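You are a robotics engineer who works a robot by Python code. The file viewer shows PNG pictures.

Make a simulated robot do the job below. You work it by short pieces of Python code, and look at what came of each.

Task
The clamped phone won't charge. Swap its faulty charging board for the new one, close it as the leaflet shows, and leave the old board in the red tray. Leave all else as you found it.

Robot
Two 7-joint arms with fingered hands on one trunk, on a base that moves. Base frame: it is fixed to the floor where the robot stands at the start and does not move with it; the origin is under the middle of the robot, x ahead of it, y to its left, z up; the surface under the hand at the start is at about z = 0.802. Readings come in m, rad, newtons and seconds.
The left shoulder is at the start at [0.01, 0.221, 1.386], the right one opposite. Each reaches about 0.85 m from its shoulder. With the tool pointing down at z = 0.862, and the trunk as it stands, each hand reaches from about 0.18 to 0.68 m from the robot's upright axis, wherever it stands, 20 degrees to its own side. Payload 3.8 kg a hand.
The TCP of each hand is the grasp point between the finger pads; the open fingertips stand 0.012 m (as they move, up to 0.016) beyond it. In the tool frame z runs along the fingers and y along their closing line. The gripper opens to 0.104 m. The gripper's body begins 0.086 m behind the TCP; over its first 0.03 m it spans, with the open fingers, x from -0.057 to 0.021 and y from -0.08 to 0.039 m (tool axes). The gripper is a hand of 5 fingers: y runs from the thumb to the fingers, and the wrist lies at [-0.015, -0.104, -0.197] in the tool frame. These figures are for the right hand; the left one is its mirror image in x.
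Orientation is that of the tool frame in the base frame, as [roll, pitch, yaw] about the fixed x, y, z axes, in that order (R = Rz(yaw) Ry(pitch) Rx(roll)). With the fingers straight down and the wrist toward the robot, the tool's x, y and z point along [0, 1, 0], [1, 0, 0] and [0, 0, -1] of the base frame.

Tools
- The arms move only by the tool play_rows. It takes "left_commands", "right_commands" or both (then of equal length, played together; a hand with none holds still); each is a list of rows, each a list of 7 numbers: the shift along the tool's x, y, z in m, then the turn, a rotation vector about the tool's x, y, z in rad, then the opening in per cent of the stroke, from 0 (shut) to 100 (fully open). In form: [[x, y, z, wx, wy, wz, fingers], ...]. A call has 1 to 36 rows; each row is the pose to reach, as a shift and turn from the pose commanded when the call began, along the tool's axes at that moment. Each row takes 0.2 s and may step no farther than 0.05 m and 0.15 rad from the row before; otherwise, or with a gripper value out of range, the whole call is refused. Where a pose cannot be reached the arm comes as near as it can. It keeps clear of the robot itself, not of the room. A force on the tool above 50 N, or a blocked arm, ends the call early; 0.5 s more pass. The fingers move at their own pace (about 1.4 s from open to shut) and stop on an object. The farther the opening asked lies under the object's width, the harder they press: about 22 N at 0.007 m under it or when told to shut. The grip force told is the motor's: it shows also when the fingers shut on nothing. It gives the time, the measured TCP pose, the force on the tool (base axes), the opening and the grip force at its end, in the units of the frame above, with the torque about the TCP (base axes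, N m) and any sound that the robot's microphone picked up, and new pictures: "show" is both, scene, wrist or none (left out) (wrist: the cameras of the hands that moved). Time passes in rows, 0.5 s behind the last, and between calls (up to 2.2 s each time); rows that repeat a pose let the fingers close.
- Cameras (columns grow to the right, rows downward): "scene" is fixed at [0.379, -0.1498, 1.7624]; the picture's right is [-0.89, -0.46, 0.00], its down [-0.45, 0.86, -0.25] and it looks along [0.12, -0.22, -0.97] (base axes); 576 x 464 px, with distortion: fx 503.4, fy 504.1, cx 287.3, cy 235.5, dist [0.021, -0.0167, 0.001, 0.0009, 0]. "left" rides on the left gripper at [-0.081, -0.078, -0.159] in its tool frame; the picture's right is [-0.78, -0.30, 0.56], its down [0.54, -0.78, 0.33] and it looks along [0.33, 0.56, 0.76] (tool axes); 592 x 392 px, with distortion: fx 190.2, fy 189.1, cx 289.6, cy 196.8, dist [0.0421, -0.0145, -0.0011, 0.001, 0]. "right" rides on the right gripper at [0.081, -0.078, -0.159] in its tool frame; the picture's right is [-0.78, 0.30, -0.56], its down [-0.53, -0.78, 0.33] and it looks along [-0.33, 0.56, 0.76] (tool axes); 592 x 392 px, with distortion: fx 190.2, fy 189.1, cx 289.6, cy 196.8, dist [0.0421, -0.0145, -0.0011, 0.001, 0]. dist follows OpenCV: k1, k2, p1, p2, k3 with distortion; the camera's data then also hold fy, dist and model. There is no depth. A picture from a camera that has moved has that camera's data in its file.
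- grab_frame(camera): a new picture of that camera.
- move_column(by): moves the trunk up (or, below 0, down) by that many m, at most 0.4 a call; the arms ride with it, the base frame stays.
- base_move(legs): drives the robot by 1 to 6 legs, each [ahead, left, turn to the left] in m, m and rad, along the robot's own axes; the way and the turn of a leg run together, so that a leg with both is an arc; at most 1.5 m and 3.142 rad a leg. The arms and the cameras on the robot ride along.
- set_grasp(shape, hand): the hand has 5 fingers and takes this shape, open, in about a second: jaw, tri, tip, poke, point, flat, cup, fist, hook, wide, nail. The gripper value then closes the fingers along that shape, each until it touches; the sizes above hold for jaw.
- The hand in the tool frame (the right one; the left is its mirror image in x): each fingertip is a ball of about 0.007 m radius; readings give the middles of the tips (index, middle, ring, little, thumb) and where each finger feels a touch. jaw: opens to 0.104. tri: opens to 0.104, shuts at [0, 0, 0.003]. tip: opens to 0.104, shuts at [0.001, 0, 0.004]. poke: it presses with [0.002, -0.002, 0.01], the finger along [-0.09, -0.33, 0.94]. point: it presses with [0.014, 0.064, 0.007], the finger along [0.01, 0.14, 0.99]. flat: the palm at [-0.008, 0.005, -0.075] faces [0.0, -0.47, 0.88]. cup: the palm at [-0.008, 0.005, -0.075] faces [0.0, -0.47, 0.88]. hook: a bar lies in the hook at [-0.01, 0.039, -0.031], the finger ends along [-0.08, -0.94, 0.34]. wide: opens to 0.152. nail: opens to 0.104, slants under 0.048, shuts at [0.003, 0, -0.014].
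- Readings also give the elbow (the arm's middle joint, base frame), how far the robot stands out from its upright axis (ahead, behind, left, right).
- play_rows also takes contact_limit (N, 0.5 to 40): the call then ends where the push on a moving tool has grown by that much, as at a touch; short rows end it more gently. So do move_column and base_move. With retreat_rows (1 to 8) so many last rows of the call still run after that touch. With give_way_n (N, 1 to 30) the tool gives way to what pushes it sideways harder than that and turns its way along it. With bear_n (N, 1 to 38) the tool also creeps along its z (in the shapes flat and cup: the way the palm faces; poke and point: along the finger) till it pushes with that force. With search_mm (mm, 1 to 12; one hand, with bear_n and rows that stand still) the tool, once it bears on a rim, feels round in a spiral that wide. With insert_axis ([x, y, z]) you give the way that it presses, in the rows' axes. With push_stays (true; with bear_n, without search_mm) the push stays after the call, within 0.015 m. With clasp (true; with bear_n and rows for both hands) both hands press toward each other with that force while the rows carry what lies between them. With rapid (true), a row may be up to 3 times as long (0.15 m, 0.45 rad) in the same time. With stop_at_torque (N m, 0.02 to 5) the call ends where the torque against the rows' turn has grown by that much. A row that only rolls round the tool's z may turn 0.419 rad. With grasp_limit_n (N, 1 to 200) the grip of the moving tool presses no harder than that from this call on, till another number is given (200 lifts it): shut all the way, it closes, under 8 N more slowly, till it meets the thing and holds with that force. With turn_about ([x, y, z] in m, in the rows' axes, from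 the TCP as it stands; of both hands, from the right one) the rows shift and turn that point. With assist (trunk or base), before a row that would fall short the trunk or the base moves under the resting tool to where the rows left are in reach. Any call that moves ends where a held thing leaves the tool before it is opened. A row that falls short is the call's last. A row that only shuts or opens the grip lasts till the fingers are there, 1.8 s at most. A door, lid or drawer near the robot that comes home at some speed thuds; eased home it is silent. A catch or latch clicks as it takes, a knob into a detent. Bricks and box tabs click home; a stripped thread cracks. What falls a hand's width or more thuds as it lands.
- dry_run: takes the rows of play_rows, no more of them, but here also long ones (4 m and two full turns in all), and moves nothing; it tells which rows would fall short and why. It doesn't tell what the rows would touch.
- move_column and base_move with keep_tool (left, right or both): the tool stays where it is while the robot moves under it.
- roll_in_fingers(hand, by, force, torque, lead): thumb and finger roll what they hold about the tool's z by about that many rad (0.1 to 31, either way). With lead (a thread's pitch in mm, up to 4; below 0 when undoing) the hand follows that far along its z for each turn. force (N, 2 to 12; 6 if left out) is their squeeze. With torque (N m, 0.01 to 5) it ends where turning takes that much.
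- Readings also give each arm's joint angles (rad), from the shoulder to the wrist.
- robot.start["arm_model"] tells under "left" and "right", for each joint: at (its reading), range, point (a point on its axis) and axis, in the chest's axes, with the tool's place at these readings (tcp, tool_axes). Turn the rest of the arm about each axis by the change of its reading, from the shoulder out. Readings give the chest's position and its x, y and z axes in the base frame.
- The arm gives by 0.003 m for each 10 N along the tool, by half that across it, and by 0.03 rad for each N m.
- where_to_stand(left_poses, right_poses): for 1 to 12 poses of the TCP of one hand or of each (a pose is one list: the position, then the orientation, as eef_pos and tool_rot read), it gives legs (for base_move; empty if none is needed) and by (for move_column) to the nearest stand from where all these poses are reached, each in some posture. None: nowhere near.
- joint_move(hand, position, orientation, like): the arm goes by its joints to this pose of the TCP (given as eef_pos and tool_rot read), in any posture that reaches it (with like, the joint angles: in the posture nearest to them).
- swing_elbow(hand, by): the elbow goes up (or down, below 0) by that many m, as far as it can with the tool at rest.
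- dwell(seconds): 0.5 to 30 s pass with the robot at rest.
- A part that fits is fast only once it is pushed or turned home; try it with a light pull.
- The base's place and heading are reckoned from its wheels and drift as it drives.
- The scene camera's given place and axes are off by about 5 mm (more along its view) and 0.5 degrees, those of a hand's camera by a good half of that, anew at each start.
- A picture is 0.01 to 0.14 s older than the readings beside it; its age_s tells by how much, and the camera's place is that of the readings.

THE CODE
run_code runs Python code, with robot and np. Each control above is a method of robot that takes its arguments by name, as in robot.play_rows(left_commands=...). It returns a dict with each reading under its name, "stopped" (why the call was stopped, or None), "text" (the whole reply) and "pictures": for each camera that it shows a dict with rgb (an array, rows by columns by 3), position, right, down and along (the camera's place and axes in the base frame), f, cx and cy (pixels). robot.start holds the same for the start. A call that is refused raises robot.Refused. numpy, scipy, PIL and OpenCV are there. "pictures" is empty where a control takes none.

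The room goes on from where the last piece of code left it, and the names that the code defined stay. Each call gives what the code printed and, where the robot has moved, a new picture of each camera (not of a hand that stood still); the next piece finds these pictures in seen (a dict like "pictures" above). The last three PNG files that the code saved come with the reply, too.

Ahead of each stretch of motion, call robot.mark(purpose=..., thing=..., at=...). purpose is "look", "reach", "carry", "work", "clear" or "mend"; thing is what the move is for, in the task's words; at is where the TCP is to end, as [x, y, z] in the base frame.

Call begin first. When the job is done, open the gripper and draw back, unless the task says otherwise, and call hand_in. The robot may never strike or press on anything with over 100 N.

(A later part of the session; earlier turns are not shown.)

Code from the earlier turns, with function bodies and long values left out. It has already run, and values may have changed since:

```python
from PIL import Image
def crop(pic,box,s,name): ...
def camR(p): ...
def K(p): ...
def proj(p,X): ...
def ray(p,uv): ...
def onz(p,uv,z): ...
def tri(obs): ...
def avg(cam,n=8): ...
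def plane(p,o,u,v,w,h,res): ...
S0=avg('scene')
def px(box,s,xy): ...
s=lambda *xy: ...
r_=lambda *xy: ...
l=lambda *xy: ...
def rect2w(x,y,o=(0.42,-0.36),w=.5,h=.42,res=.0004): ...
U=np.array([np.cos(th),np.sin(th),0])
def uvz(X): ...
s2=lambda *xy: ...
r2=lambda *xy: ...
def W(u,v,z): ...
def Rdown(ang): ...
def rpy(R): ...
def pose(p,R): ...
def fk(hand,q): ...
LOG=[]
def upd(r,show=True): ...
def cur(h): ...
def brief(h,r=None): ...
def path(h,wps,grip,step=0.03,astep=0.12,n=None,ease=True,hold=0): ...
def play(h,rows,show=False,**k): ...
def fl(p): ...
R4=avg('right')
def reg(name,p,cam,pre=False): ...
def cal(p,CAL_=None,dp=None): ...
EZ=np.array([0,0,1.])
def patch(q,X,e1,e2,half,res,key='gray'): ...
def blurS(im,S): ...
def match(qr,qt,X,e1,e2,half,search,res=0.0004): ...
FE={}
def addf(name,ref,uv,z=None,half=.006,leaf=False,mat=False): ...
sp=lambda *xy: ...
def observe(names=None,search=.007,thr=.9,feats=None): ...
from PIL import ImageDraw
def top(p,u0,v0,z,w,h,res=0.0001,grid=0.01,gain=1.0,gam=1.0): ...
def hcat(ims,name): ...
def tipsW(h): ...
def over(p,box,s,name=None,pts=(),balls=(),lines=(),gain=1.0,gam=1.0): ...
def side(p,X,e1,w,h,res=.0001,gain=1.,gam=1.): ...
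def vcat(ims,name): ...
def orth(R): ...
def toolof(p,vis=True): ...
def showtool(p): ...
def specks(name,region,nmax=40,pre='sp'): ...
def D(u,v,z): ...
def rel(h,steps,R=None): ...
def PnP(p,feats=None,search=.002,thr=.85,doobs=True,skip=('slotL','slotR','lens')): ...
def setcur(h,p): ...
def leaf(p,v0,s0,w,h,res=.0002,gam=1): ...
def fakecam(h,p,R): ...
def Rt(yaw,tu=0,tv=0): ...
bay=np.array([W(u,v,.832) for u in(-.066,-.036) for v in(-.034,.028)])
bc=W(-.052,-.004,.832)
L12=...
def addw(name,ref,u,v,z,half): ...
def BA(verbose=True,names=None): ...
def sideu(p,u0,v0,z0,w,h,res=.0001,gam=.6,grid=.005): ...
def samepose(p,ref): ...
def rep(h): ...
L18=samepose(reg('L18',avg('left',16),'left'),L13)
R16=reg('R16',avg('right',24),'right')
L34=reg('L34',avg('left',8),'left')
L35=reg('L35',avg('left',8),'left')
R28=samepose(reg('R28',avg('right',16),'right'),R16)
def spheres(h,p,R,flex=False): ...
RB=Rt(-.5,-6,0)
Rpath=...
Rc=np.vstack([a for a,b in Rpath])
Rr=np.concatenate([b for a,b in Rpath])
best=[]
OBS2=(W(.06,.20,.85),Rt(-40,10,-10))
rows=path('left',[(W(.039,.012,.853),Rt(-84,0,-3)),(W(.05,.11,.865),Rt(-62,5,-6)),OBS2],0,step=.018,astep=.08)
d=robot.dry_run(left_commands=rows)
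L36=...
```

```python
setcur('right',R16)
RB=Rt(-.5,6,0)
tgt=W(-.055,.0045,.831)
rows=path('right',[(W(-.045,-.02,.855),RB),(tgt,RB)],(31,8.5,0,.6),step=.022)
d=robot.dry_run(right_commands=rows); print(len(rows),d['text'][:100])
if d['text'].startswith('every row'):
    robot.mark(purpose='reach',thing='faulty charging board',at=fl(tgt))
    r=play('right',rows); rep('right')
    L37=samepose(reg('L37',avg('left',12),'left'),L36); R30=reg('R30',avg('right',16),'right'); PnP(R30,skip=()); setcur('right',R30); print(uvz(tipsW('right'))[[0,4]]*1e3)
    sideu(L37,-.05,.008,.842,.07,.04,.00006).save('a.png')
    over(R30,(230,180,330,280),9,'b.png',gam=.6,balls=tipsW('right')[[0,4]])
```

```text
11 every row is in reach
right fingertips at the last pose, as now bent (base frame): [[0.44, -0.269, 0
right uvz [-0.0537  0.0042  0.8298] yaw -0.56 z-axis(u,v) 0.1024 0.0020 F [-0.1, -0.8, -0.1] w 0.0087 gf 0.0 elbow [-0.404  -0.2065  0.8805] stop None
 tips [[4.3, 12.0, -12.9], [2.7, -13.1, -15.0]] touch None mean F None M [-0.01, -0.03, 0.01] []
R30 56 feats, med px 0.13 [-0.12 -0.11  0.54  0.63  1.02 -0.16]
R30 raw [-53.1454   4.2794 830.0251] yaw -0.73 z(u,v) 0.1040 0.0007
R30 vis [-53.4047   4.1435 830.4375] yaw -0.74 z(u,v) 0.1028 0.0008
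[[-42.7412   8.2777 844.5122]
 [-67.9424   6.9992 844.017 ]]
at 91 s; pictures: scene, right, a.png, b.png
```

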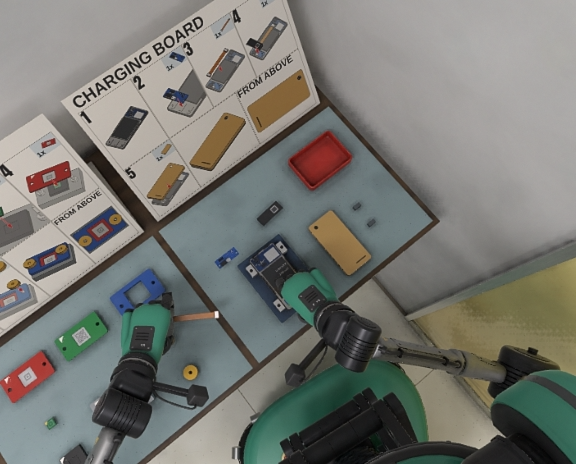

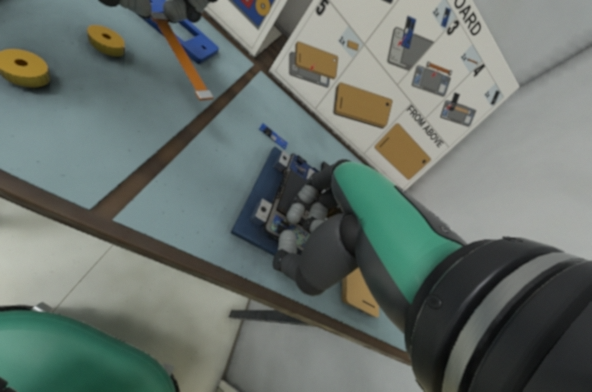

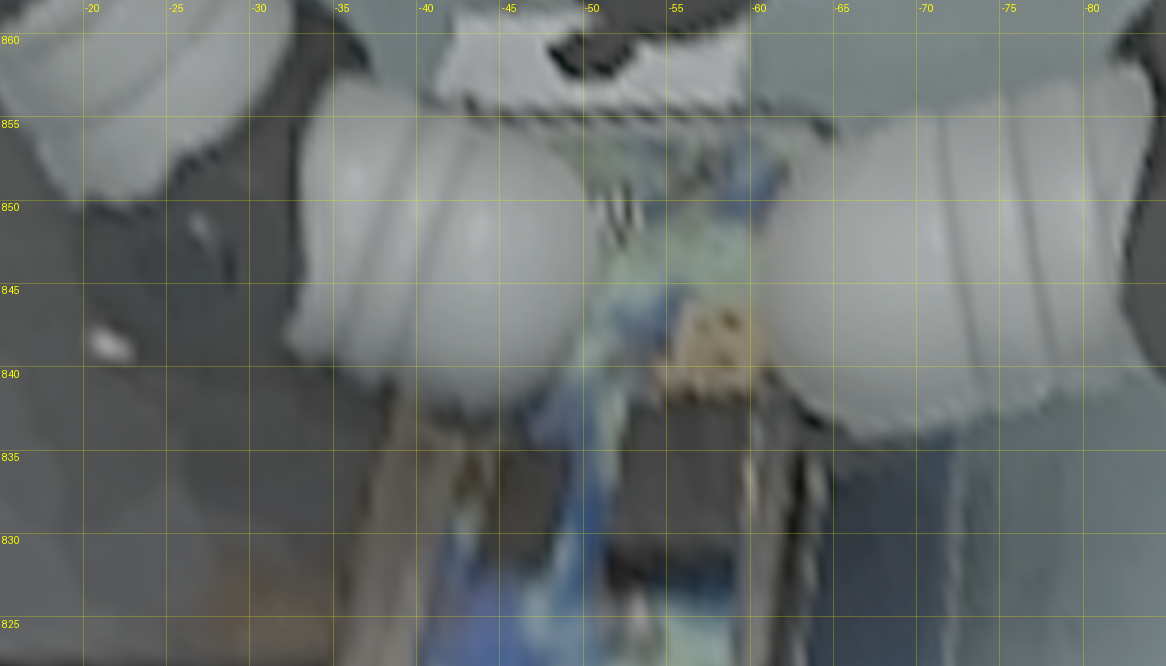

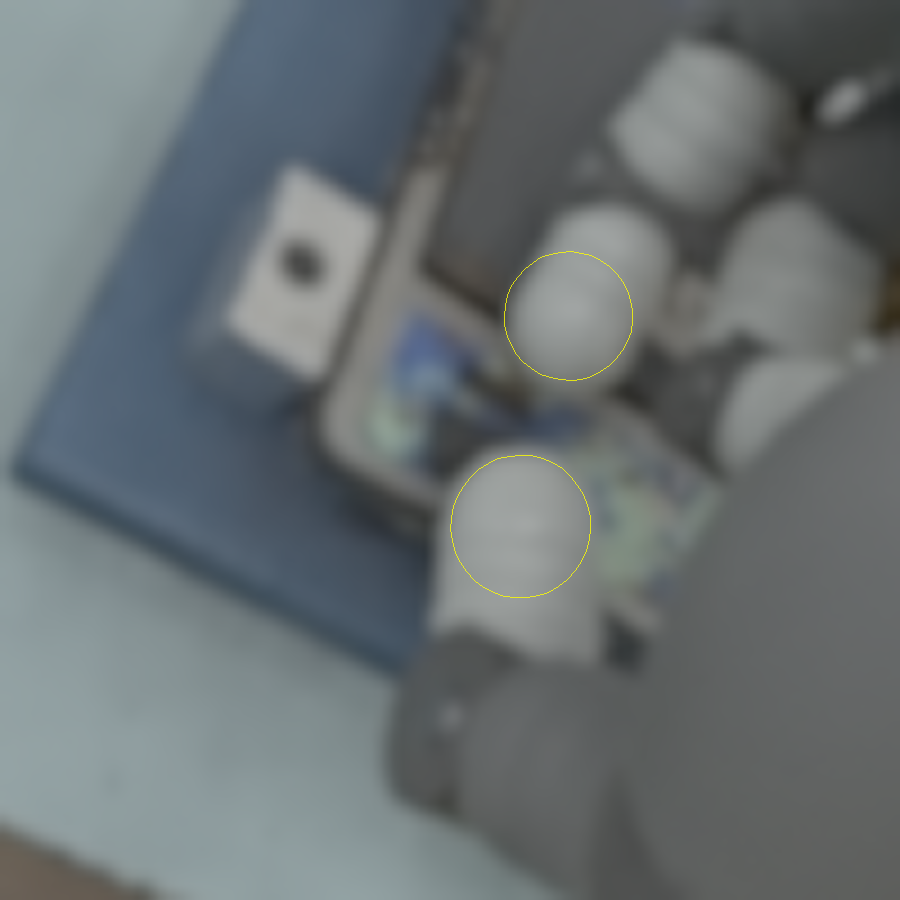

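```python
robot.mark(purpose='reach',thing='faulty charging board',at=fl(W(-.0538,.0042,.8228)))
r=play('right',rel('right',[(-.4,0,-z,8.5) for z in (2.5,4.5,6,7,8,9,10)]),contact_limit=1.8); rep('right')
L38=samepose(reg('L38',avg('left',12),'left'),L36); R31=reg('R31',avg('right',12),'right'); PnP(R31,skip=()); setcur('right',R31); print(uvz(tipsW('right'))[[0,4]]*1e3)
sideu(L38,-.05,.008,.838,.07,.04,.00006).save('a.png')
```

```text
right uvz [-0.0552  0.0052  0.822 ] yaw -0.56 z-axis(u,v) 0.1024 0.0020 F [-0.1, 0.2, 1.4] w 0.0093 gf 0.1 elbow [-0.4092 -0.2068  0.8792] stop stopped in row 7 (right hand): the force on the tool changed by as much as was asked; the commanded pose now lies on the row's line, as far along as the tool got
 tips [[2.9, 11.8, -14.0], [2.7, -13.1, -15.0]] touch [[0.0069, 0.0074, -0.0073], None, None, None, None] mean F None M [0.01, -0.01, 0.0] []
R31 58 feats, med px 0.12 [-0.17 -0.58  0.29  0.35  1.36  0.19]
R31 raw [-54.7571   5.7783 822.6164] yaw -0.76 z(u,v) 0.1052 0.0021
R31 vis [-54.8761   5.1651 822.7919] yaw -0.75 z(u,v) 0.1038 0.0019
[[-44.5575   7.8841 837.9505]
 [-69.4273   8.0064 836.3599]]
at 94 s; pictures: scene, right, a.png
```

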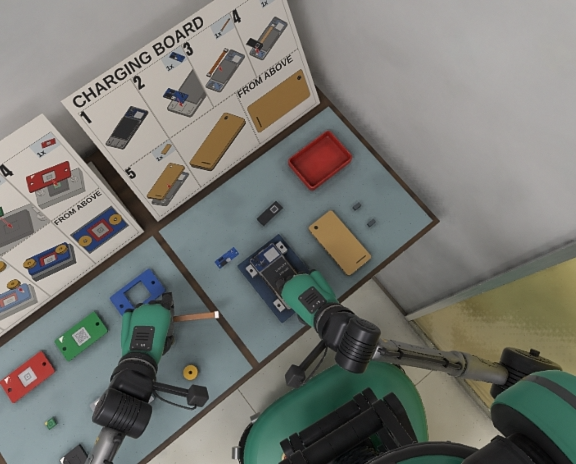

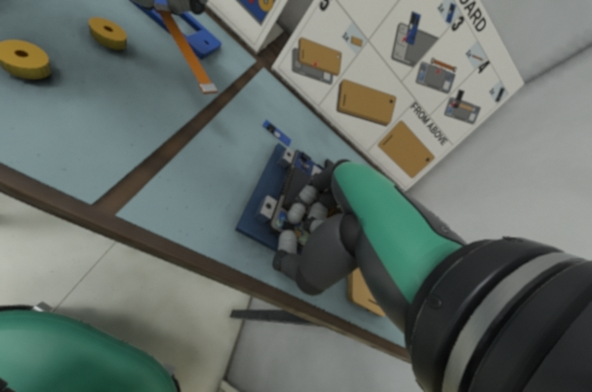

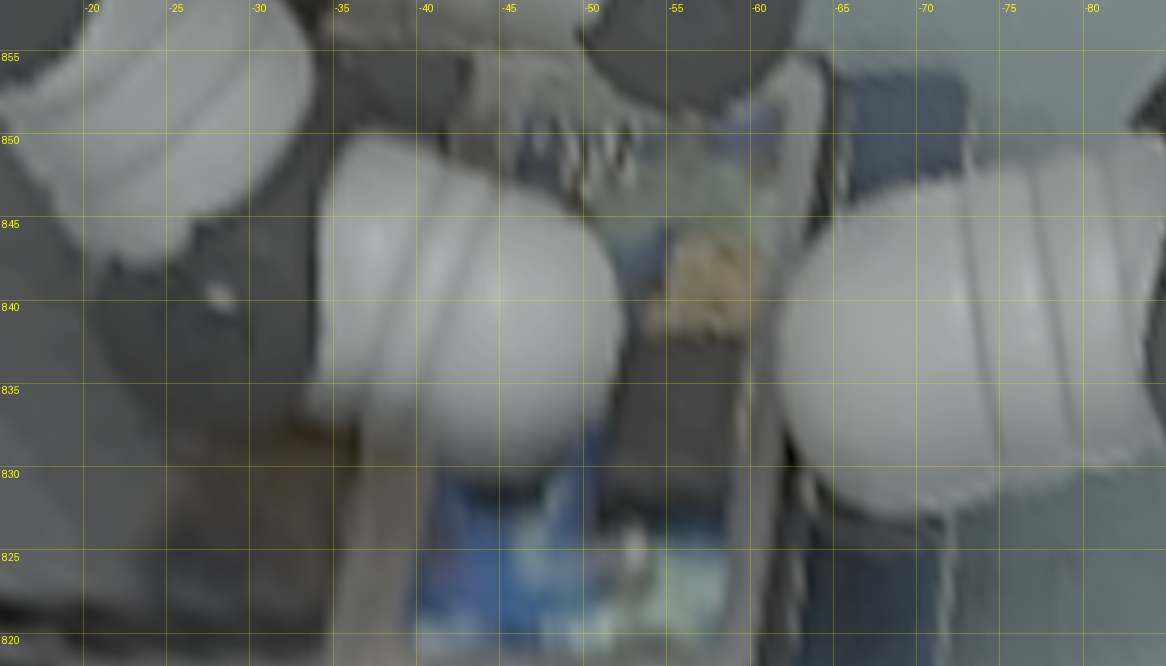

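```python
r=play('right',rel('right',[(.8,0,.4,8.5)]+[(.8,0,.4,0)]*4),grasp_limit_n=7.5); rep('right')
L39=samepose(reg('L39',avg('left',12),'left'),L36); R32=reg('R32',avg('right',16),'right'); PnP(R32,skip=()); setcur('right',R32); print(uvz(tipsW('right'))[[0,4]]*1e3)
sideu(L39,-.05,.008,.838,.07,.04,.00006).save('a.png')
over(R32,(230,180,330,280),9,'b.png',gam=.6)
```

```text
right uvz [-0.0542  0.0056  0.8222] yaw -0.67 z-axis(u,v) 0.1024 0.0018 F [0.8, -0.6, 1.4] w 0.0038 gf 7.5 elbow [-0.411  -0.2074  0.8803] stop None
 tips [[4.4, 7.8, -12.1], [2.6, -10.9, -15.1]] touch [[0.0026, 0.0026, -0.0091], None, None, None, [0.0009, -0.005, -0.008]] mean F [1.36, -1.02, 1.17] M [0.04, -0.02, -0.01] []
R32 62 feats, med px 0.14 [ 0.24 -0.64  0.26  1.36 -0.65 -0.68]
R32 raw [-54.2577   4.1826 822.996 ] yaw -0.72 z(u,v) 0.1022 0.0002
R32 vis [-53.8247   3.8544 823.1393] yaw -0.76 z(u,v) 0.1023 0.0017
[[-47.2465   8.1304 835.9865]
 [-66.1771   6.5738 837.0535]]
at 96 s; pictures: scene, right, a.png, b.png
```

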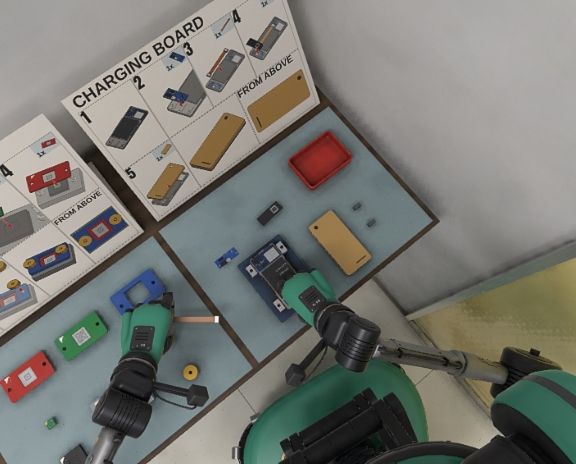

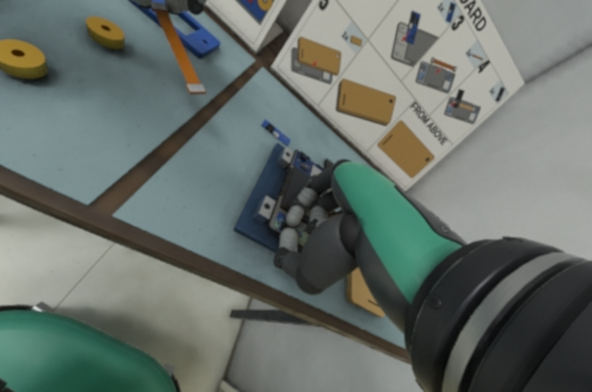

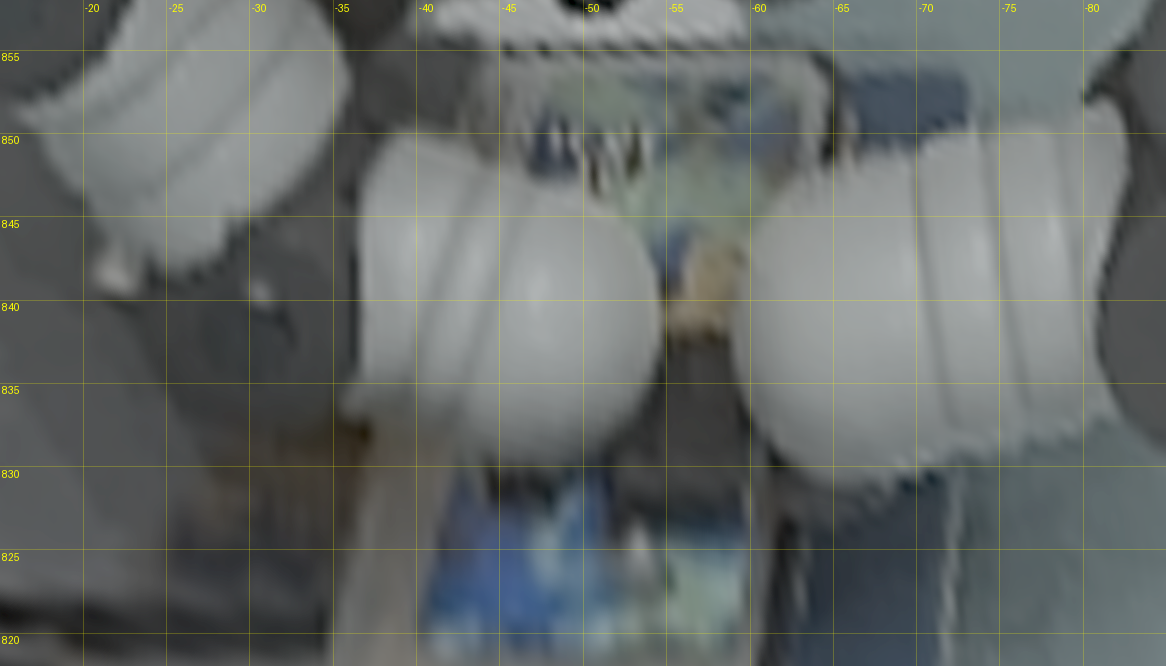

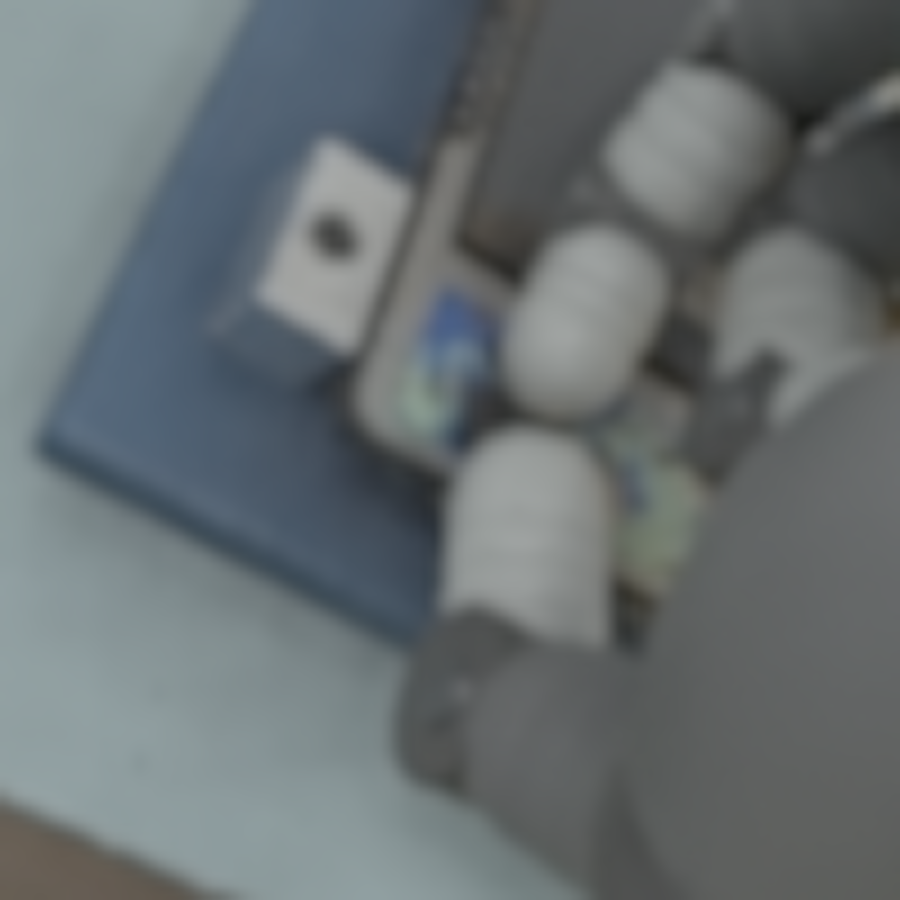

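```python
hcat([over(p,(270,160,400,270),3) for p in (L36,L37,L38,L39)],'a.png')
for lg in LOG[-5:]: print(lg['clock'],lg['left_grip_width'],lg['left_gripper_force'],lg.get('left_touch'),np.array(lg['left_fingertips'])[[0,4]].tolist())
fr=[robot.grab_frame(camera='left')['pictures']['left'] for i in range(3)]
print([f['age_s'] for f in fr])
```

```text
85.4 0.0072 4.7 [[-0.0003, 0.0052, -0.0086], None, None, None, [-0.0002, -0.0074, -0.0079]] [[-0.0041, 0.0102, -0.0125], [-0.0031, -0.0142, -0.0146]]
88.7 0.0072 5.6 [[0.0009, 0.0046, -0.0079], None, None, None, [0.0006, -0.0078, -0.0089]] [[-0.0041, 0.0102, -0.0125], [-0.0031, -0.0142, -0.0146]]
91.3 0.0063 3.5 [[-0.0013, 0.0051, -0.0066], None, None, None, [0.0003, -0.008, -0.0068]] [[-0.0027, 0.0099, -0.0136], [-0.0031, -0.0142, -0.0146]]
93.3 0.0063 3.1 [[-0.001, 0.0056, -0.0069], None, None, None, [0.0004, -0.0075, -0.0068]] [[-0.0027, 0.0099, -0.0136], [-0.0031, -0.0142, -0.0146]]
96.2 0.0067 3.1 [[0.0008, 0.0047, -0.0068], None, None, None, [0.0012, -0.0082, -0.0078]] [[-0.0039, 0.0101, -0.0131], [-0.0018, -0.0136, -0.0152]]
[0.048, 0.048, 0.048]
at 96 s; pictures: a.png
```

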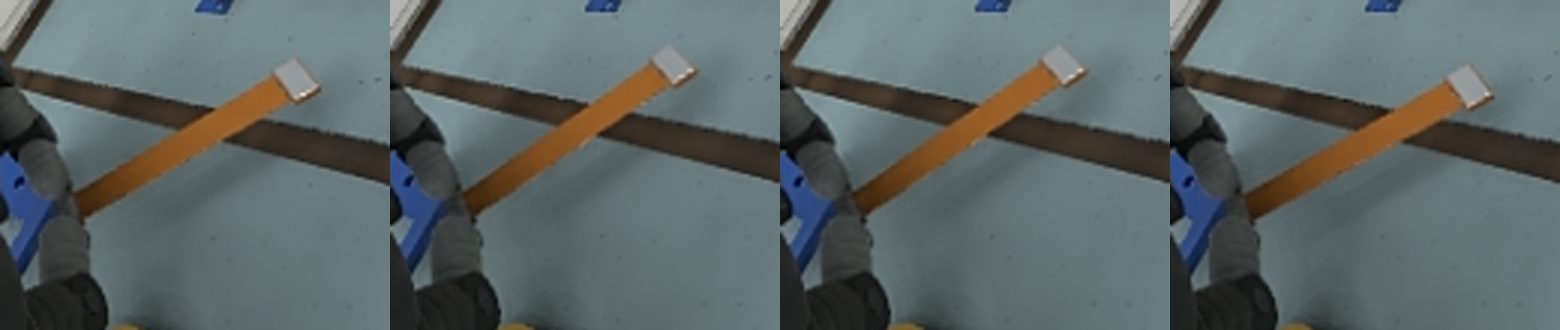

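```python
def intool(p,z=-.0093,box=(-.03,.015,-.02,.02),res=.00006,gam=.6):
    """picture plane in the tool frame: up = +x (left hand) , right = +y"""
    q=cal(p); pt,R=toolof(p); x0,x1,y0,y1=box
    im=plane(q,pt+R@np.array([(x0+x1)/2,(y0+y1)/2,z]),R[:,1],-R[:,0],y1-y0,x1-x0,res)
    im=Image.fromarray((255*(im/255.)**gam).astype(np.uint8)); d=ImageDraw.Draw(im,'RGBA')
    for x in np.arange(np.ceil(x0/.005),x1/.005)*.005: yy=(x1-x)/res; d.line([0,yy,im.width,yy],fill=(255,255,0,60)); d.text((2,yy),'%d'%round(x*1e3),fill=(255,255,0,255))
    for y in np.arange(np.ceil(y0/.005),y1/.005)*.005: xx=(y-y0)/res; d.line([xx,0,xx,im.height],fill=(255,255,0,60)); d.text((xx,2),'%d'%round(y*1e3),fill=(255,255,0,255))
    return im
hcat([intool(p,box=(-.095,.012,-.018,.018),res=.00011) for p in (L34,L35,L36,L37,L39)],'a.png')
for nm,uv in (('nut1',(312,282)),('nut2',(388,339))): print(nm,uvz(onz(cal(L36),uv,.812)))
```

```text
nut1 [[0.0395 0.2325 0.812 ]]
nut2 [[-0.0357  0.2333  0.812 ]]
at 96 s; pictures: a.png
```

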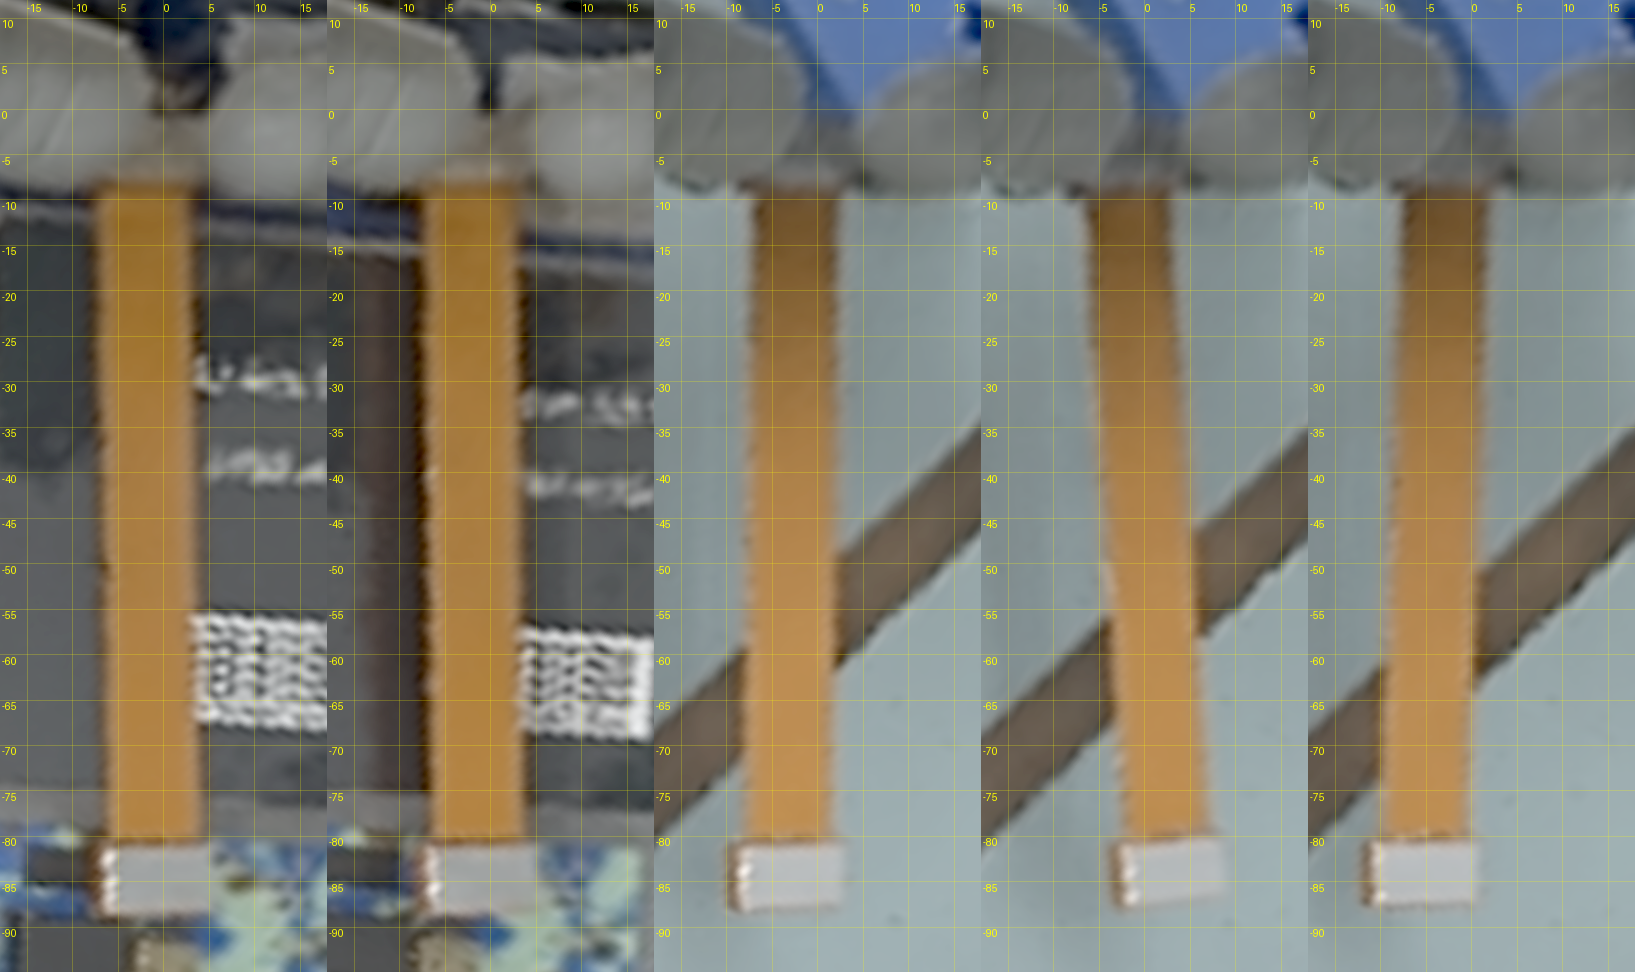

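```python
robot.mark(purpose='work',thing='faulty charging board: pull it off its pins',at=fl(W(-.0545,.004,.831)))
r=play('right',rel('right',[(a,0,z,0) for a,z in ((-.3,.7),(-.5,1.5),(-.5,2.4),(-.5,3.4),(-.5,4.6),(-.5,6),(-.5,8))]),contact_limit=12); rep('right'); rep('left')
L40=samepose(reg('L40',avg('left',12),'left'),L36); R33=reg('R33',avg('right',16),'right'); PnP(R33,skip=('ob1','ob2','ob3')); setcur('right',R33)
over(L40,(460,20,570,130),9,'a.png',gam=.6)
over(R33,(230,180,330,280),9,'b.png',gam=.6)
```

```text
right uvz [-0.0551  0.0055  0.8308] yaw -0.56 z-axis(u,v) 0.1024 0.0020 F [0.3, 0.8, -0.3] w 0.0036 gf 7.2 elbow [-0.4054 -0.2038  0.8839] stop None
 tips [[4.4, 7.8, -12.1], [2.6, -9.6, -15.0]] touch [[0.0005, 0.0029, -0.008], None, None, None, [-0.0011, -0.0058, -0.0084]] mean F None M [0.0, -0.06, -0.04] []
 tips [[-3.9, 10.1, -13.1], [-1.8, -13.6, -15.2]] touch [[0.0008, 0.005, -0.0067], None, None, None, [0.0007, -0.0079, -0.0065]] mean F None M [-0.04, 0.01, -0.03] []
R33 31 feats, med px 0.15 [-0.63 -0.79  0.82  0.4   0.03 -1.3 ]
R33 raw [-54.7743   5.4639 830.6537] yaw -0.65 z(u,v) 0.1034 0.0010
R33 vis [-55.1748   4.4218 831.4289] yaw -0.73 z(u,v) 0.1032 0.0012
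at 98 s; pictures: scene, right, a.png, b.png
```

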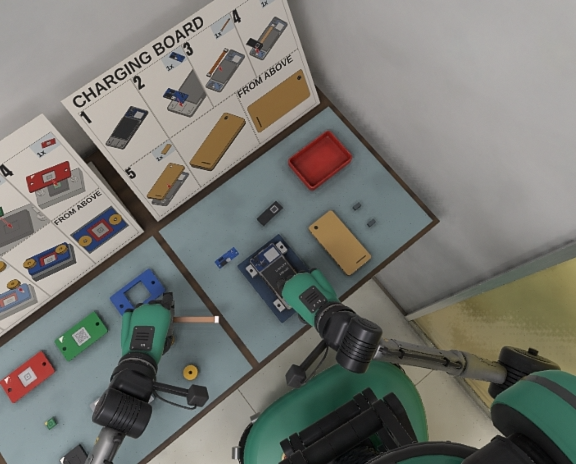

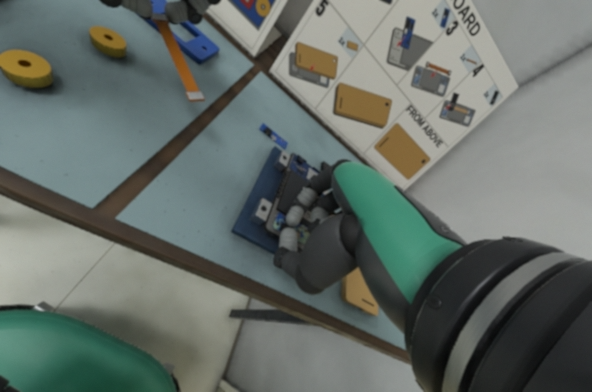

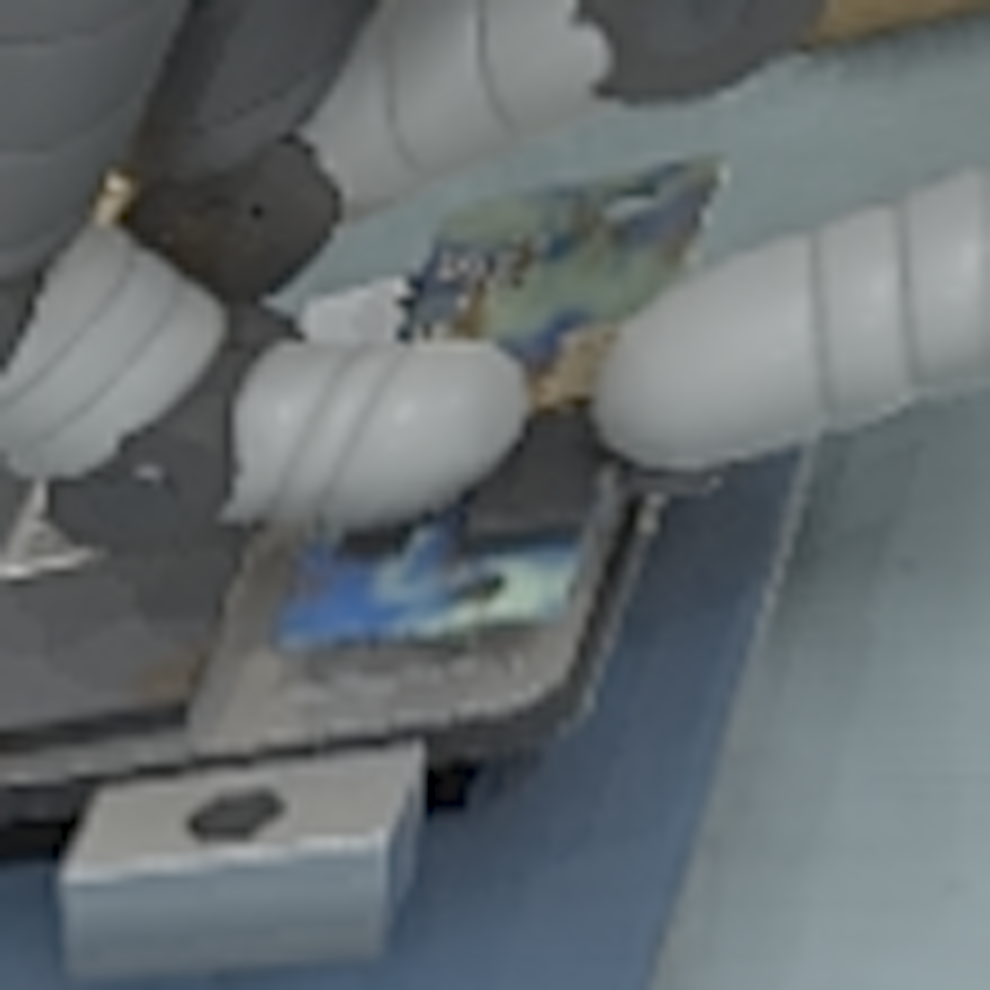

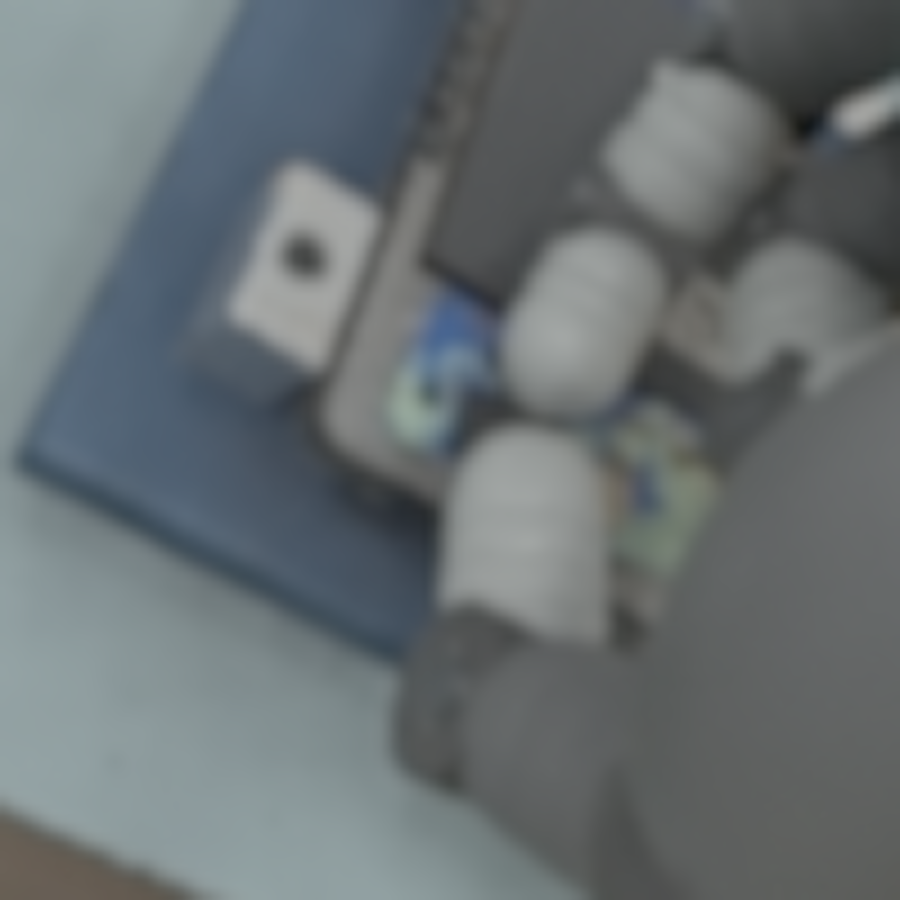

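```python
for k in('ob1','ob2','ob3'): FE[k]['gone']=True
OLD=dict(R32=toolof(R32),R33=toolof(R33))
for nm,z in (('a',.818),('b',.826)): hcat([top(p,.137,-.218,z,.15,.12,.00028,gam=.7) for p in (S0,R4,L12)],nm+'.png')
```

```text
at 98 s; pictures: a.png, b.png
```

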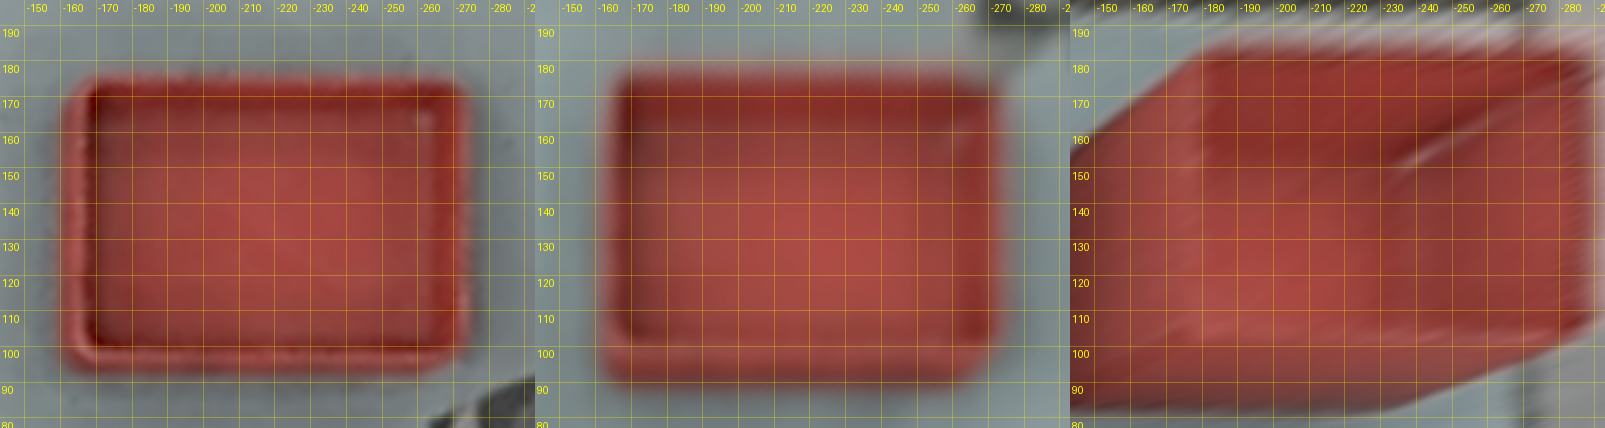

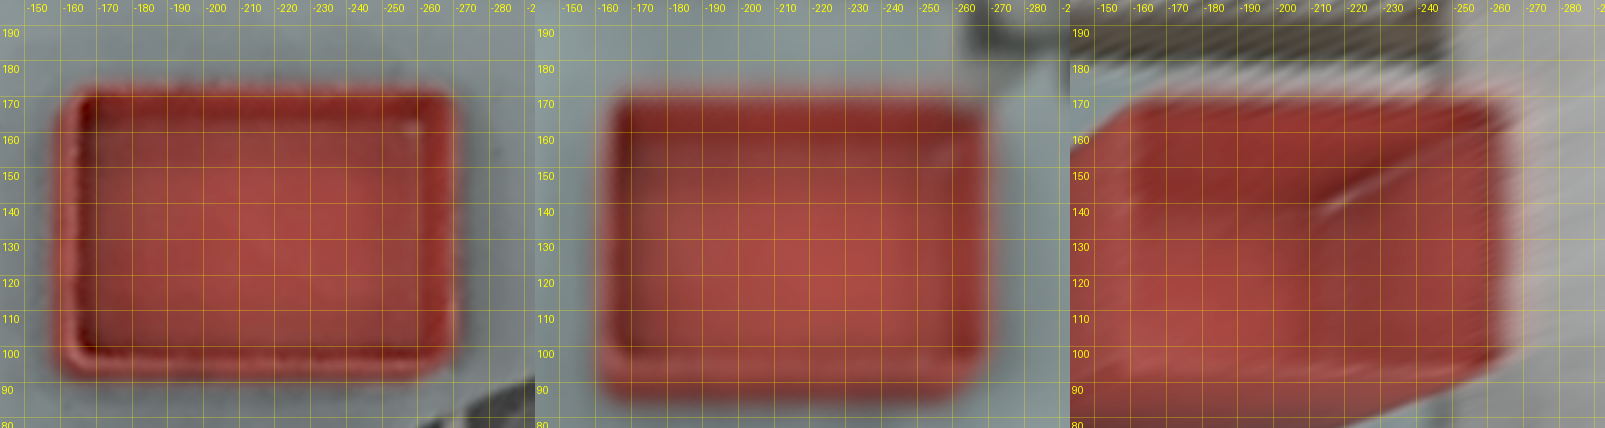

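```python
RT=Rt(-45,2.5,-2.5)
tgt=W(.131,-.215,.809)
rows=path('right',[(W(-.05,0,.85),RB),(W(.045,-.12,.868),Rt(-24,4,-1)),(W(.128,-.212,.842),RT),(tgt,RT)],0,step=.025)
d=robot.dry_run(right_commands=rows); print(len(rows),d['text'][:200])
if d['text'].startswith('every row'):
    robot.mark(purpose='carry',thing='faulty charging board, into the red tray',at=fl(W(.131,-.215,.80)))
    r=play('right',rows); rep('right')
    r=play('right',rel('right',[(0,0,-z,0) for z in (3,5.5,7,8.5,10,11)]),contact_limit=1.5); rep('right'); rep('left')
    L41=samepose(reg('L41',avg('left',24),'left'),L36); R34=reg('R34',avg('right',8),'right'); S6=reg('S6',avg('scene',16),'scene')
    over(L41,(460,20,570,130),9,'a.png',gam=.6)
    over(R34,(210,160,350,300),7,'b.png',gam=.6)
```

```text
16 every row is in reach
right fingertips at the last pose, as now bent (base frame): [[0.51, -0.542, 0.823], [0.495, -0.535, 0.868], [0.478, -0.538, 0.875], [0.466, -0.541, 0.88], [0.503, -0.526, 0.823]
right uvz [ 0.133  -0.2128  0.809 ] yaw -44.76 z-axis(u,v) 0.0388 -0.0441 F [-0.3, -0.8, 0.5] w 0.003 gf 7.6 elbow [-0.2764 -0.1907  0.9155] stop None
 tips [[4.2, 7.2, -14.0], [3.2, -11.3, -15.4]] touch [[-0.001, 0.0022, -0.0075], None, None, None, [-0.0013, -0.0057, -0.0069]] mean F None M [0.06, 0.01, 0.0] []
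right uvz [ 0.1314 -0.2137  0.8038] yaw -44.76 z-axis(u,v) 0.0388 -0.0441 F [-0.3, 0.5, -1.0] w 0.003 gf 7.5 elbow [-0.2797 -0.1878  0.9144] stop stopped in row 4 (right hand): the force on the tool changed by as much as was asked; the commanded pose now lies on the row's line, as far along as the tool got
 tips [[4.6, 8.0, -13.6], [3.2, -11.3, -15.4]] touch [[-0.0004, 0.0027, -0.0086], None, None, None, [-0.0007, -0.0064, -0.0084]] mean F None M [0.02, 0.01, 0.01] []
 tips [[-3.9, 10.1, -13.1], [-2.9, -13.6, -14.9]] touch [[-0.0009, 0.0052, -0.0073], None, None, None, [0.0003, -0.0077, -0.0065]] mean F None M [-0.02, 0.0, -0.03] []
at 103 s; pictures: scene, right, a.png, b.png
```

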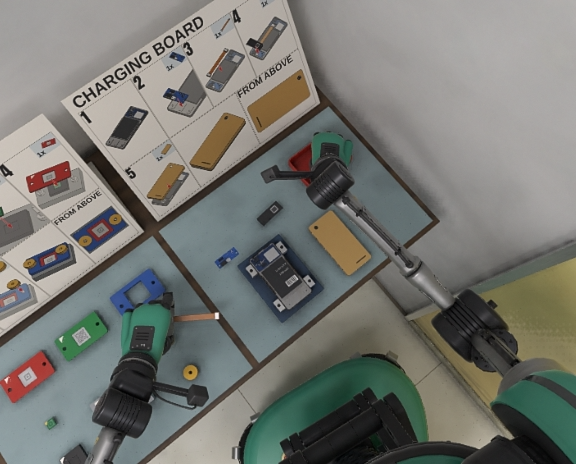

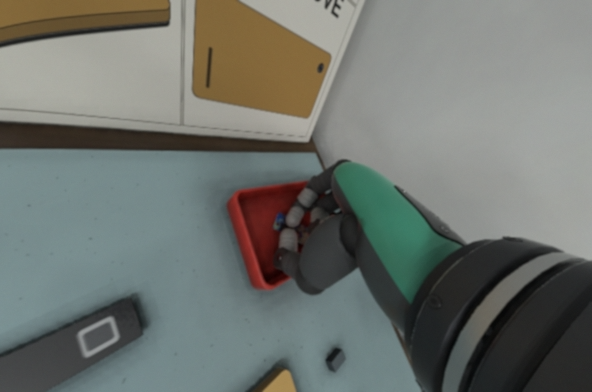

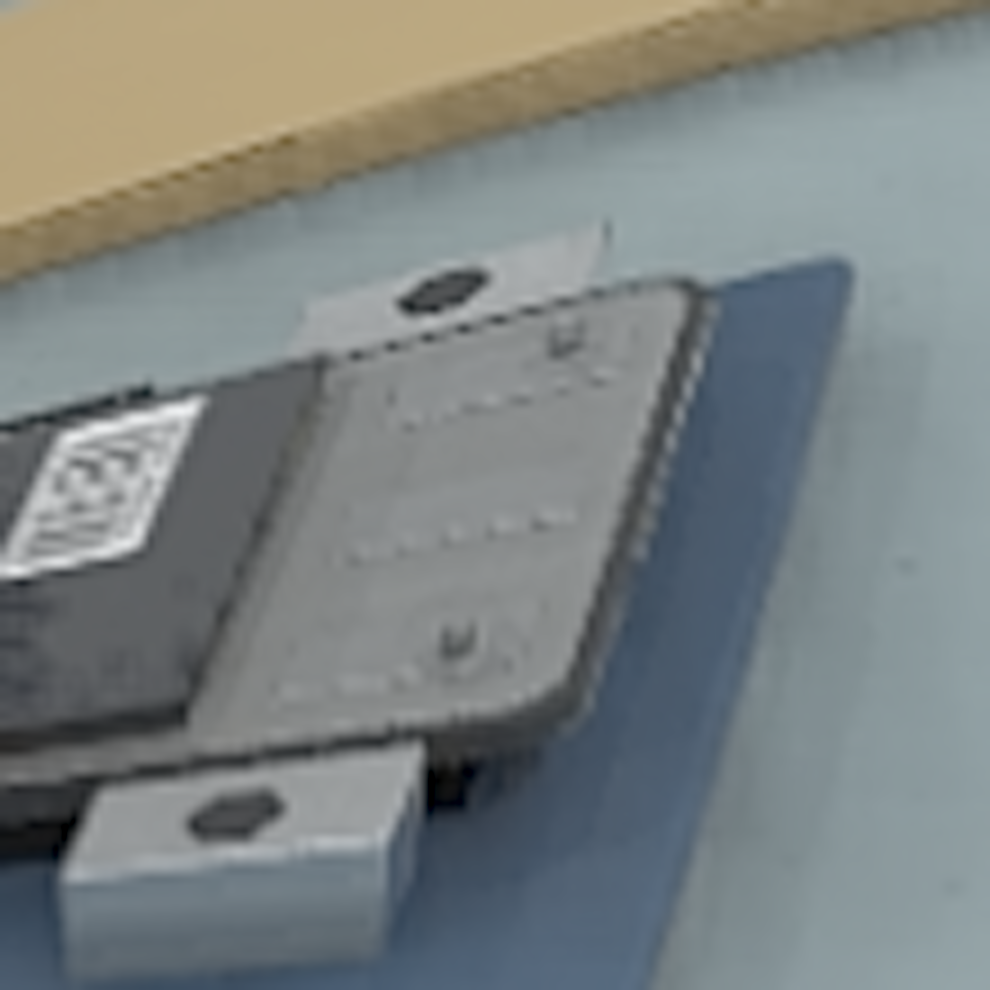

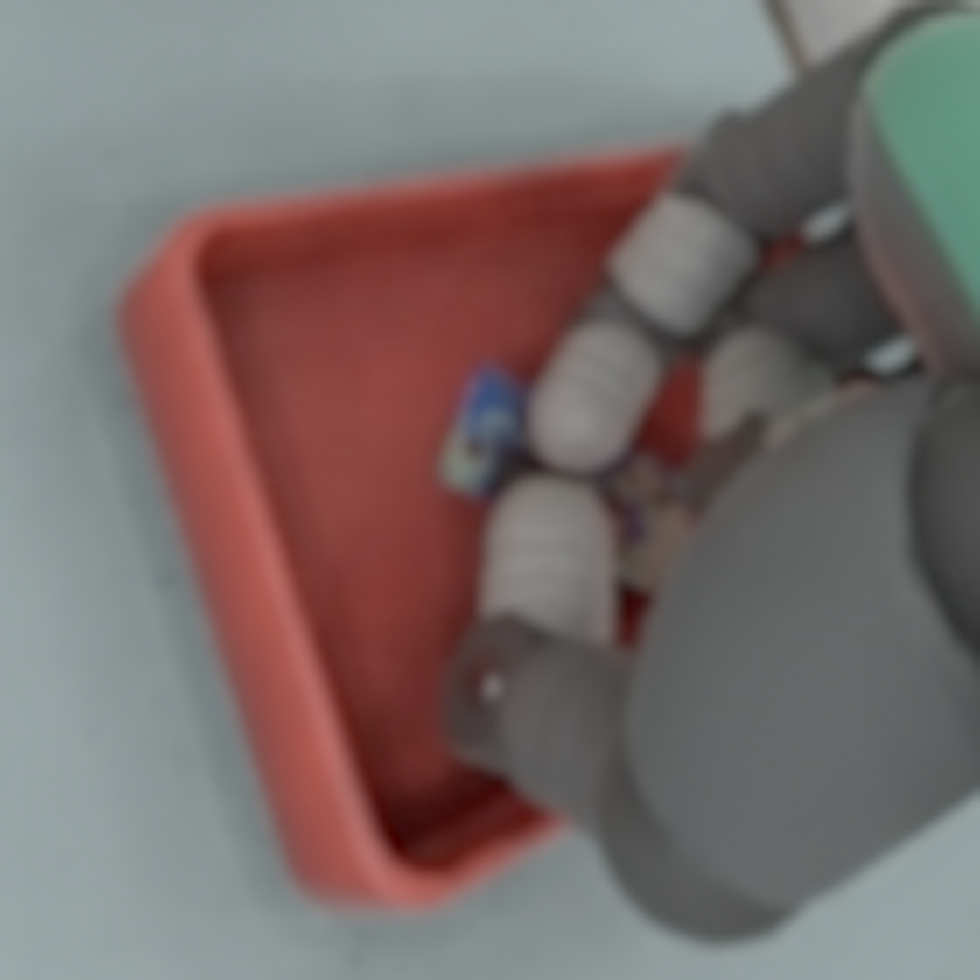

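```python
robot.mark(purpose='clear',thing='faulty charging board, left in the red tray',at=fl(W(.128,-.21,.84)))
r=play('right',rel('right',[(0,0,0,10)]))
tgt=W(.092,.0605,.805)
rows=path('right',[(W(.129,-.21,.842),RT),(W(.11,-.07,.852),Rt(-20,4,-1)),(W(.093,.052,.828),RB),(tgt,RB)],10,step=.028)
d=robot.dry_run(right_commands=rows); print(len(rows),d['text'][:200])
if d['text'].startswith('every row'):
    robot.mark(purpose='reach',thing='new charging board',at=fl(tgt))
    r=play('right',rows); rep('right'); rep('left')
    L42=samepose(reg('L42',avg('left',12),'left'),L36); R35=reg('R35',avg('right',16),'right'); PnP(R35,skip=('nbL','nbR')); setcur('right',R35); print(uvz(tipsW('right'))[[0,4]]*1e3)
    sideu(L42,.095,.064,.814,.07,.04,.00008).save('a.png')
    over(R35,(230,180,330,280),9,'b.png',gam=.6,balls=tipsW('right')[[0,4]])
    hcat([intool(p,z=-.0065,box=(-.04,.025,-.02,.025),res=.0001) for p in (R32,R33,R34)],'c.png')
```

```text
right uvz [ 0.1315 -0.2138  0.804 ] yaw -44.76 z-axis(u,v) 0.0388 -0.0441 F [-0.3, 0.4, -0.3] w 0.0103 gf 0.0 elbow [-0.2797 -0.1878  0.9144] stop None
14 every row is in reach
right fingertips at the last pose, as now bent (base frame): [[0.587, -0.27, 0.819], [0.566, -0.274, 0.862], [0.557, -0.288, 0.868], [0.55, -0.298, 0.874], [0.564, -0.261, 0.817]
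right uvz [0.0931 0.061  0.8028] yaw -0.70 z-axis(u,v) 0.1064 -0.0023 F [0.6, -1.0, -0.4] w 0.0104 gf 0.0 elbow [-0.2634 -0.1737  0.9201] stop None
 tips [[3.6, 11.9, -13.0], [2.9, -12.7, -15.4]] touch None mean F None M [0.01, -0.01, 0.01] []
 tips [[-3.9, 10.1, -13.1], [-2.9, -13.6, -14.9]] touch [[-0.0014, 0.0056, -0.0072], None, None, None, [0.0004, -0.0084, -0.007]] mean F None M [0.0, -0.01, -0.02] []
R35 41 feats, med px 0.12 [-0.39 -0.64 -0.27  1.71  0.35 -0.58]
R35 raw [ 93.1087  60.1335 803.1275] yaw -0.70 z(u,v) 0.1082 -0.0055
R35 vis [ 92.8102  59.5478 802.6465] yaw -0.74 z(u,v) 0.1072 -0.0041
[[103.2942  63.0478 816.8382]
 [ 78.5716  62.6744 816.5873]]
at 107 s; pictures: scene, right, a.png, b.png, c.png
```

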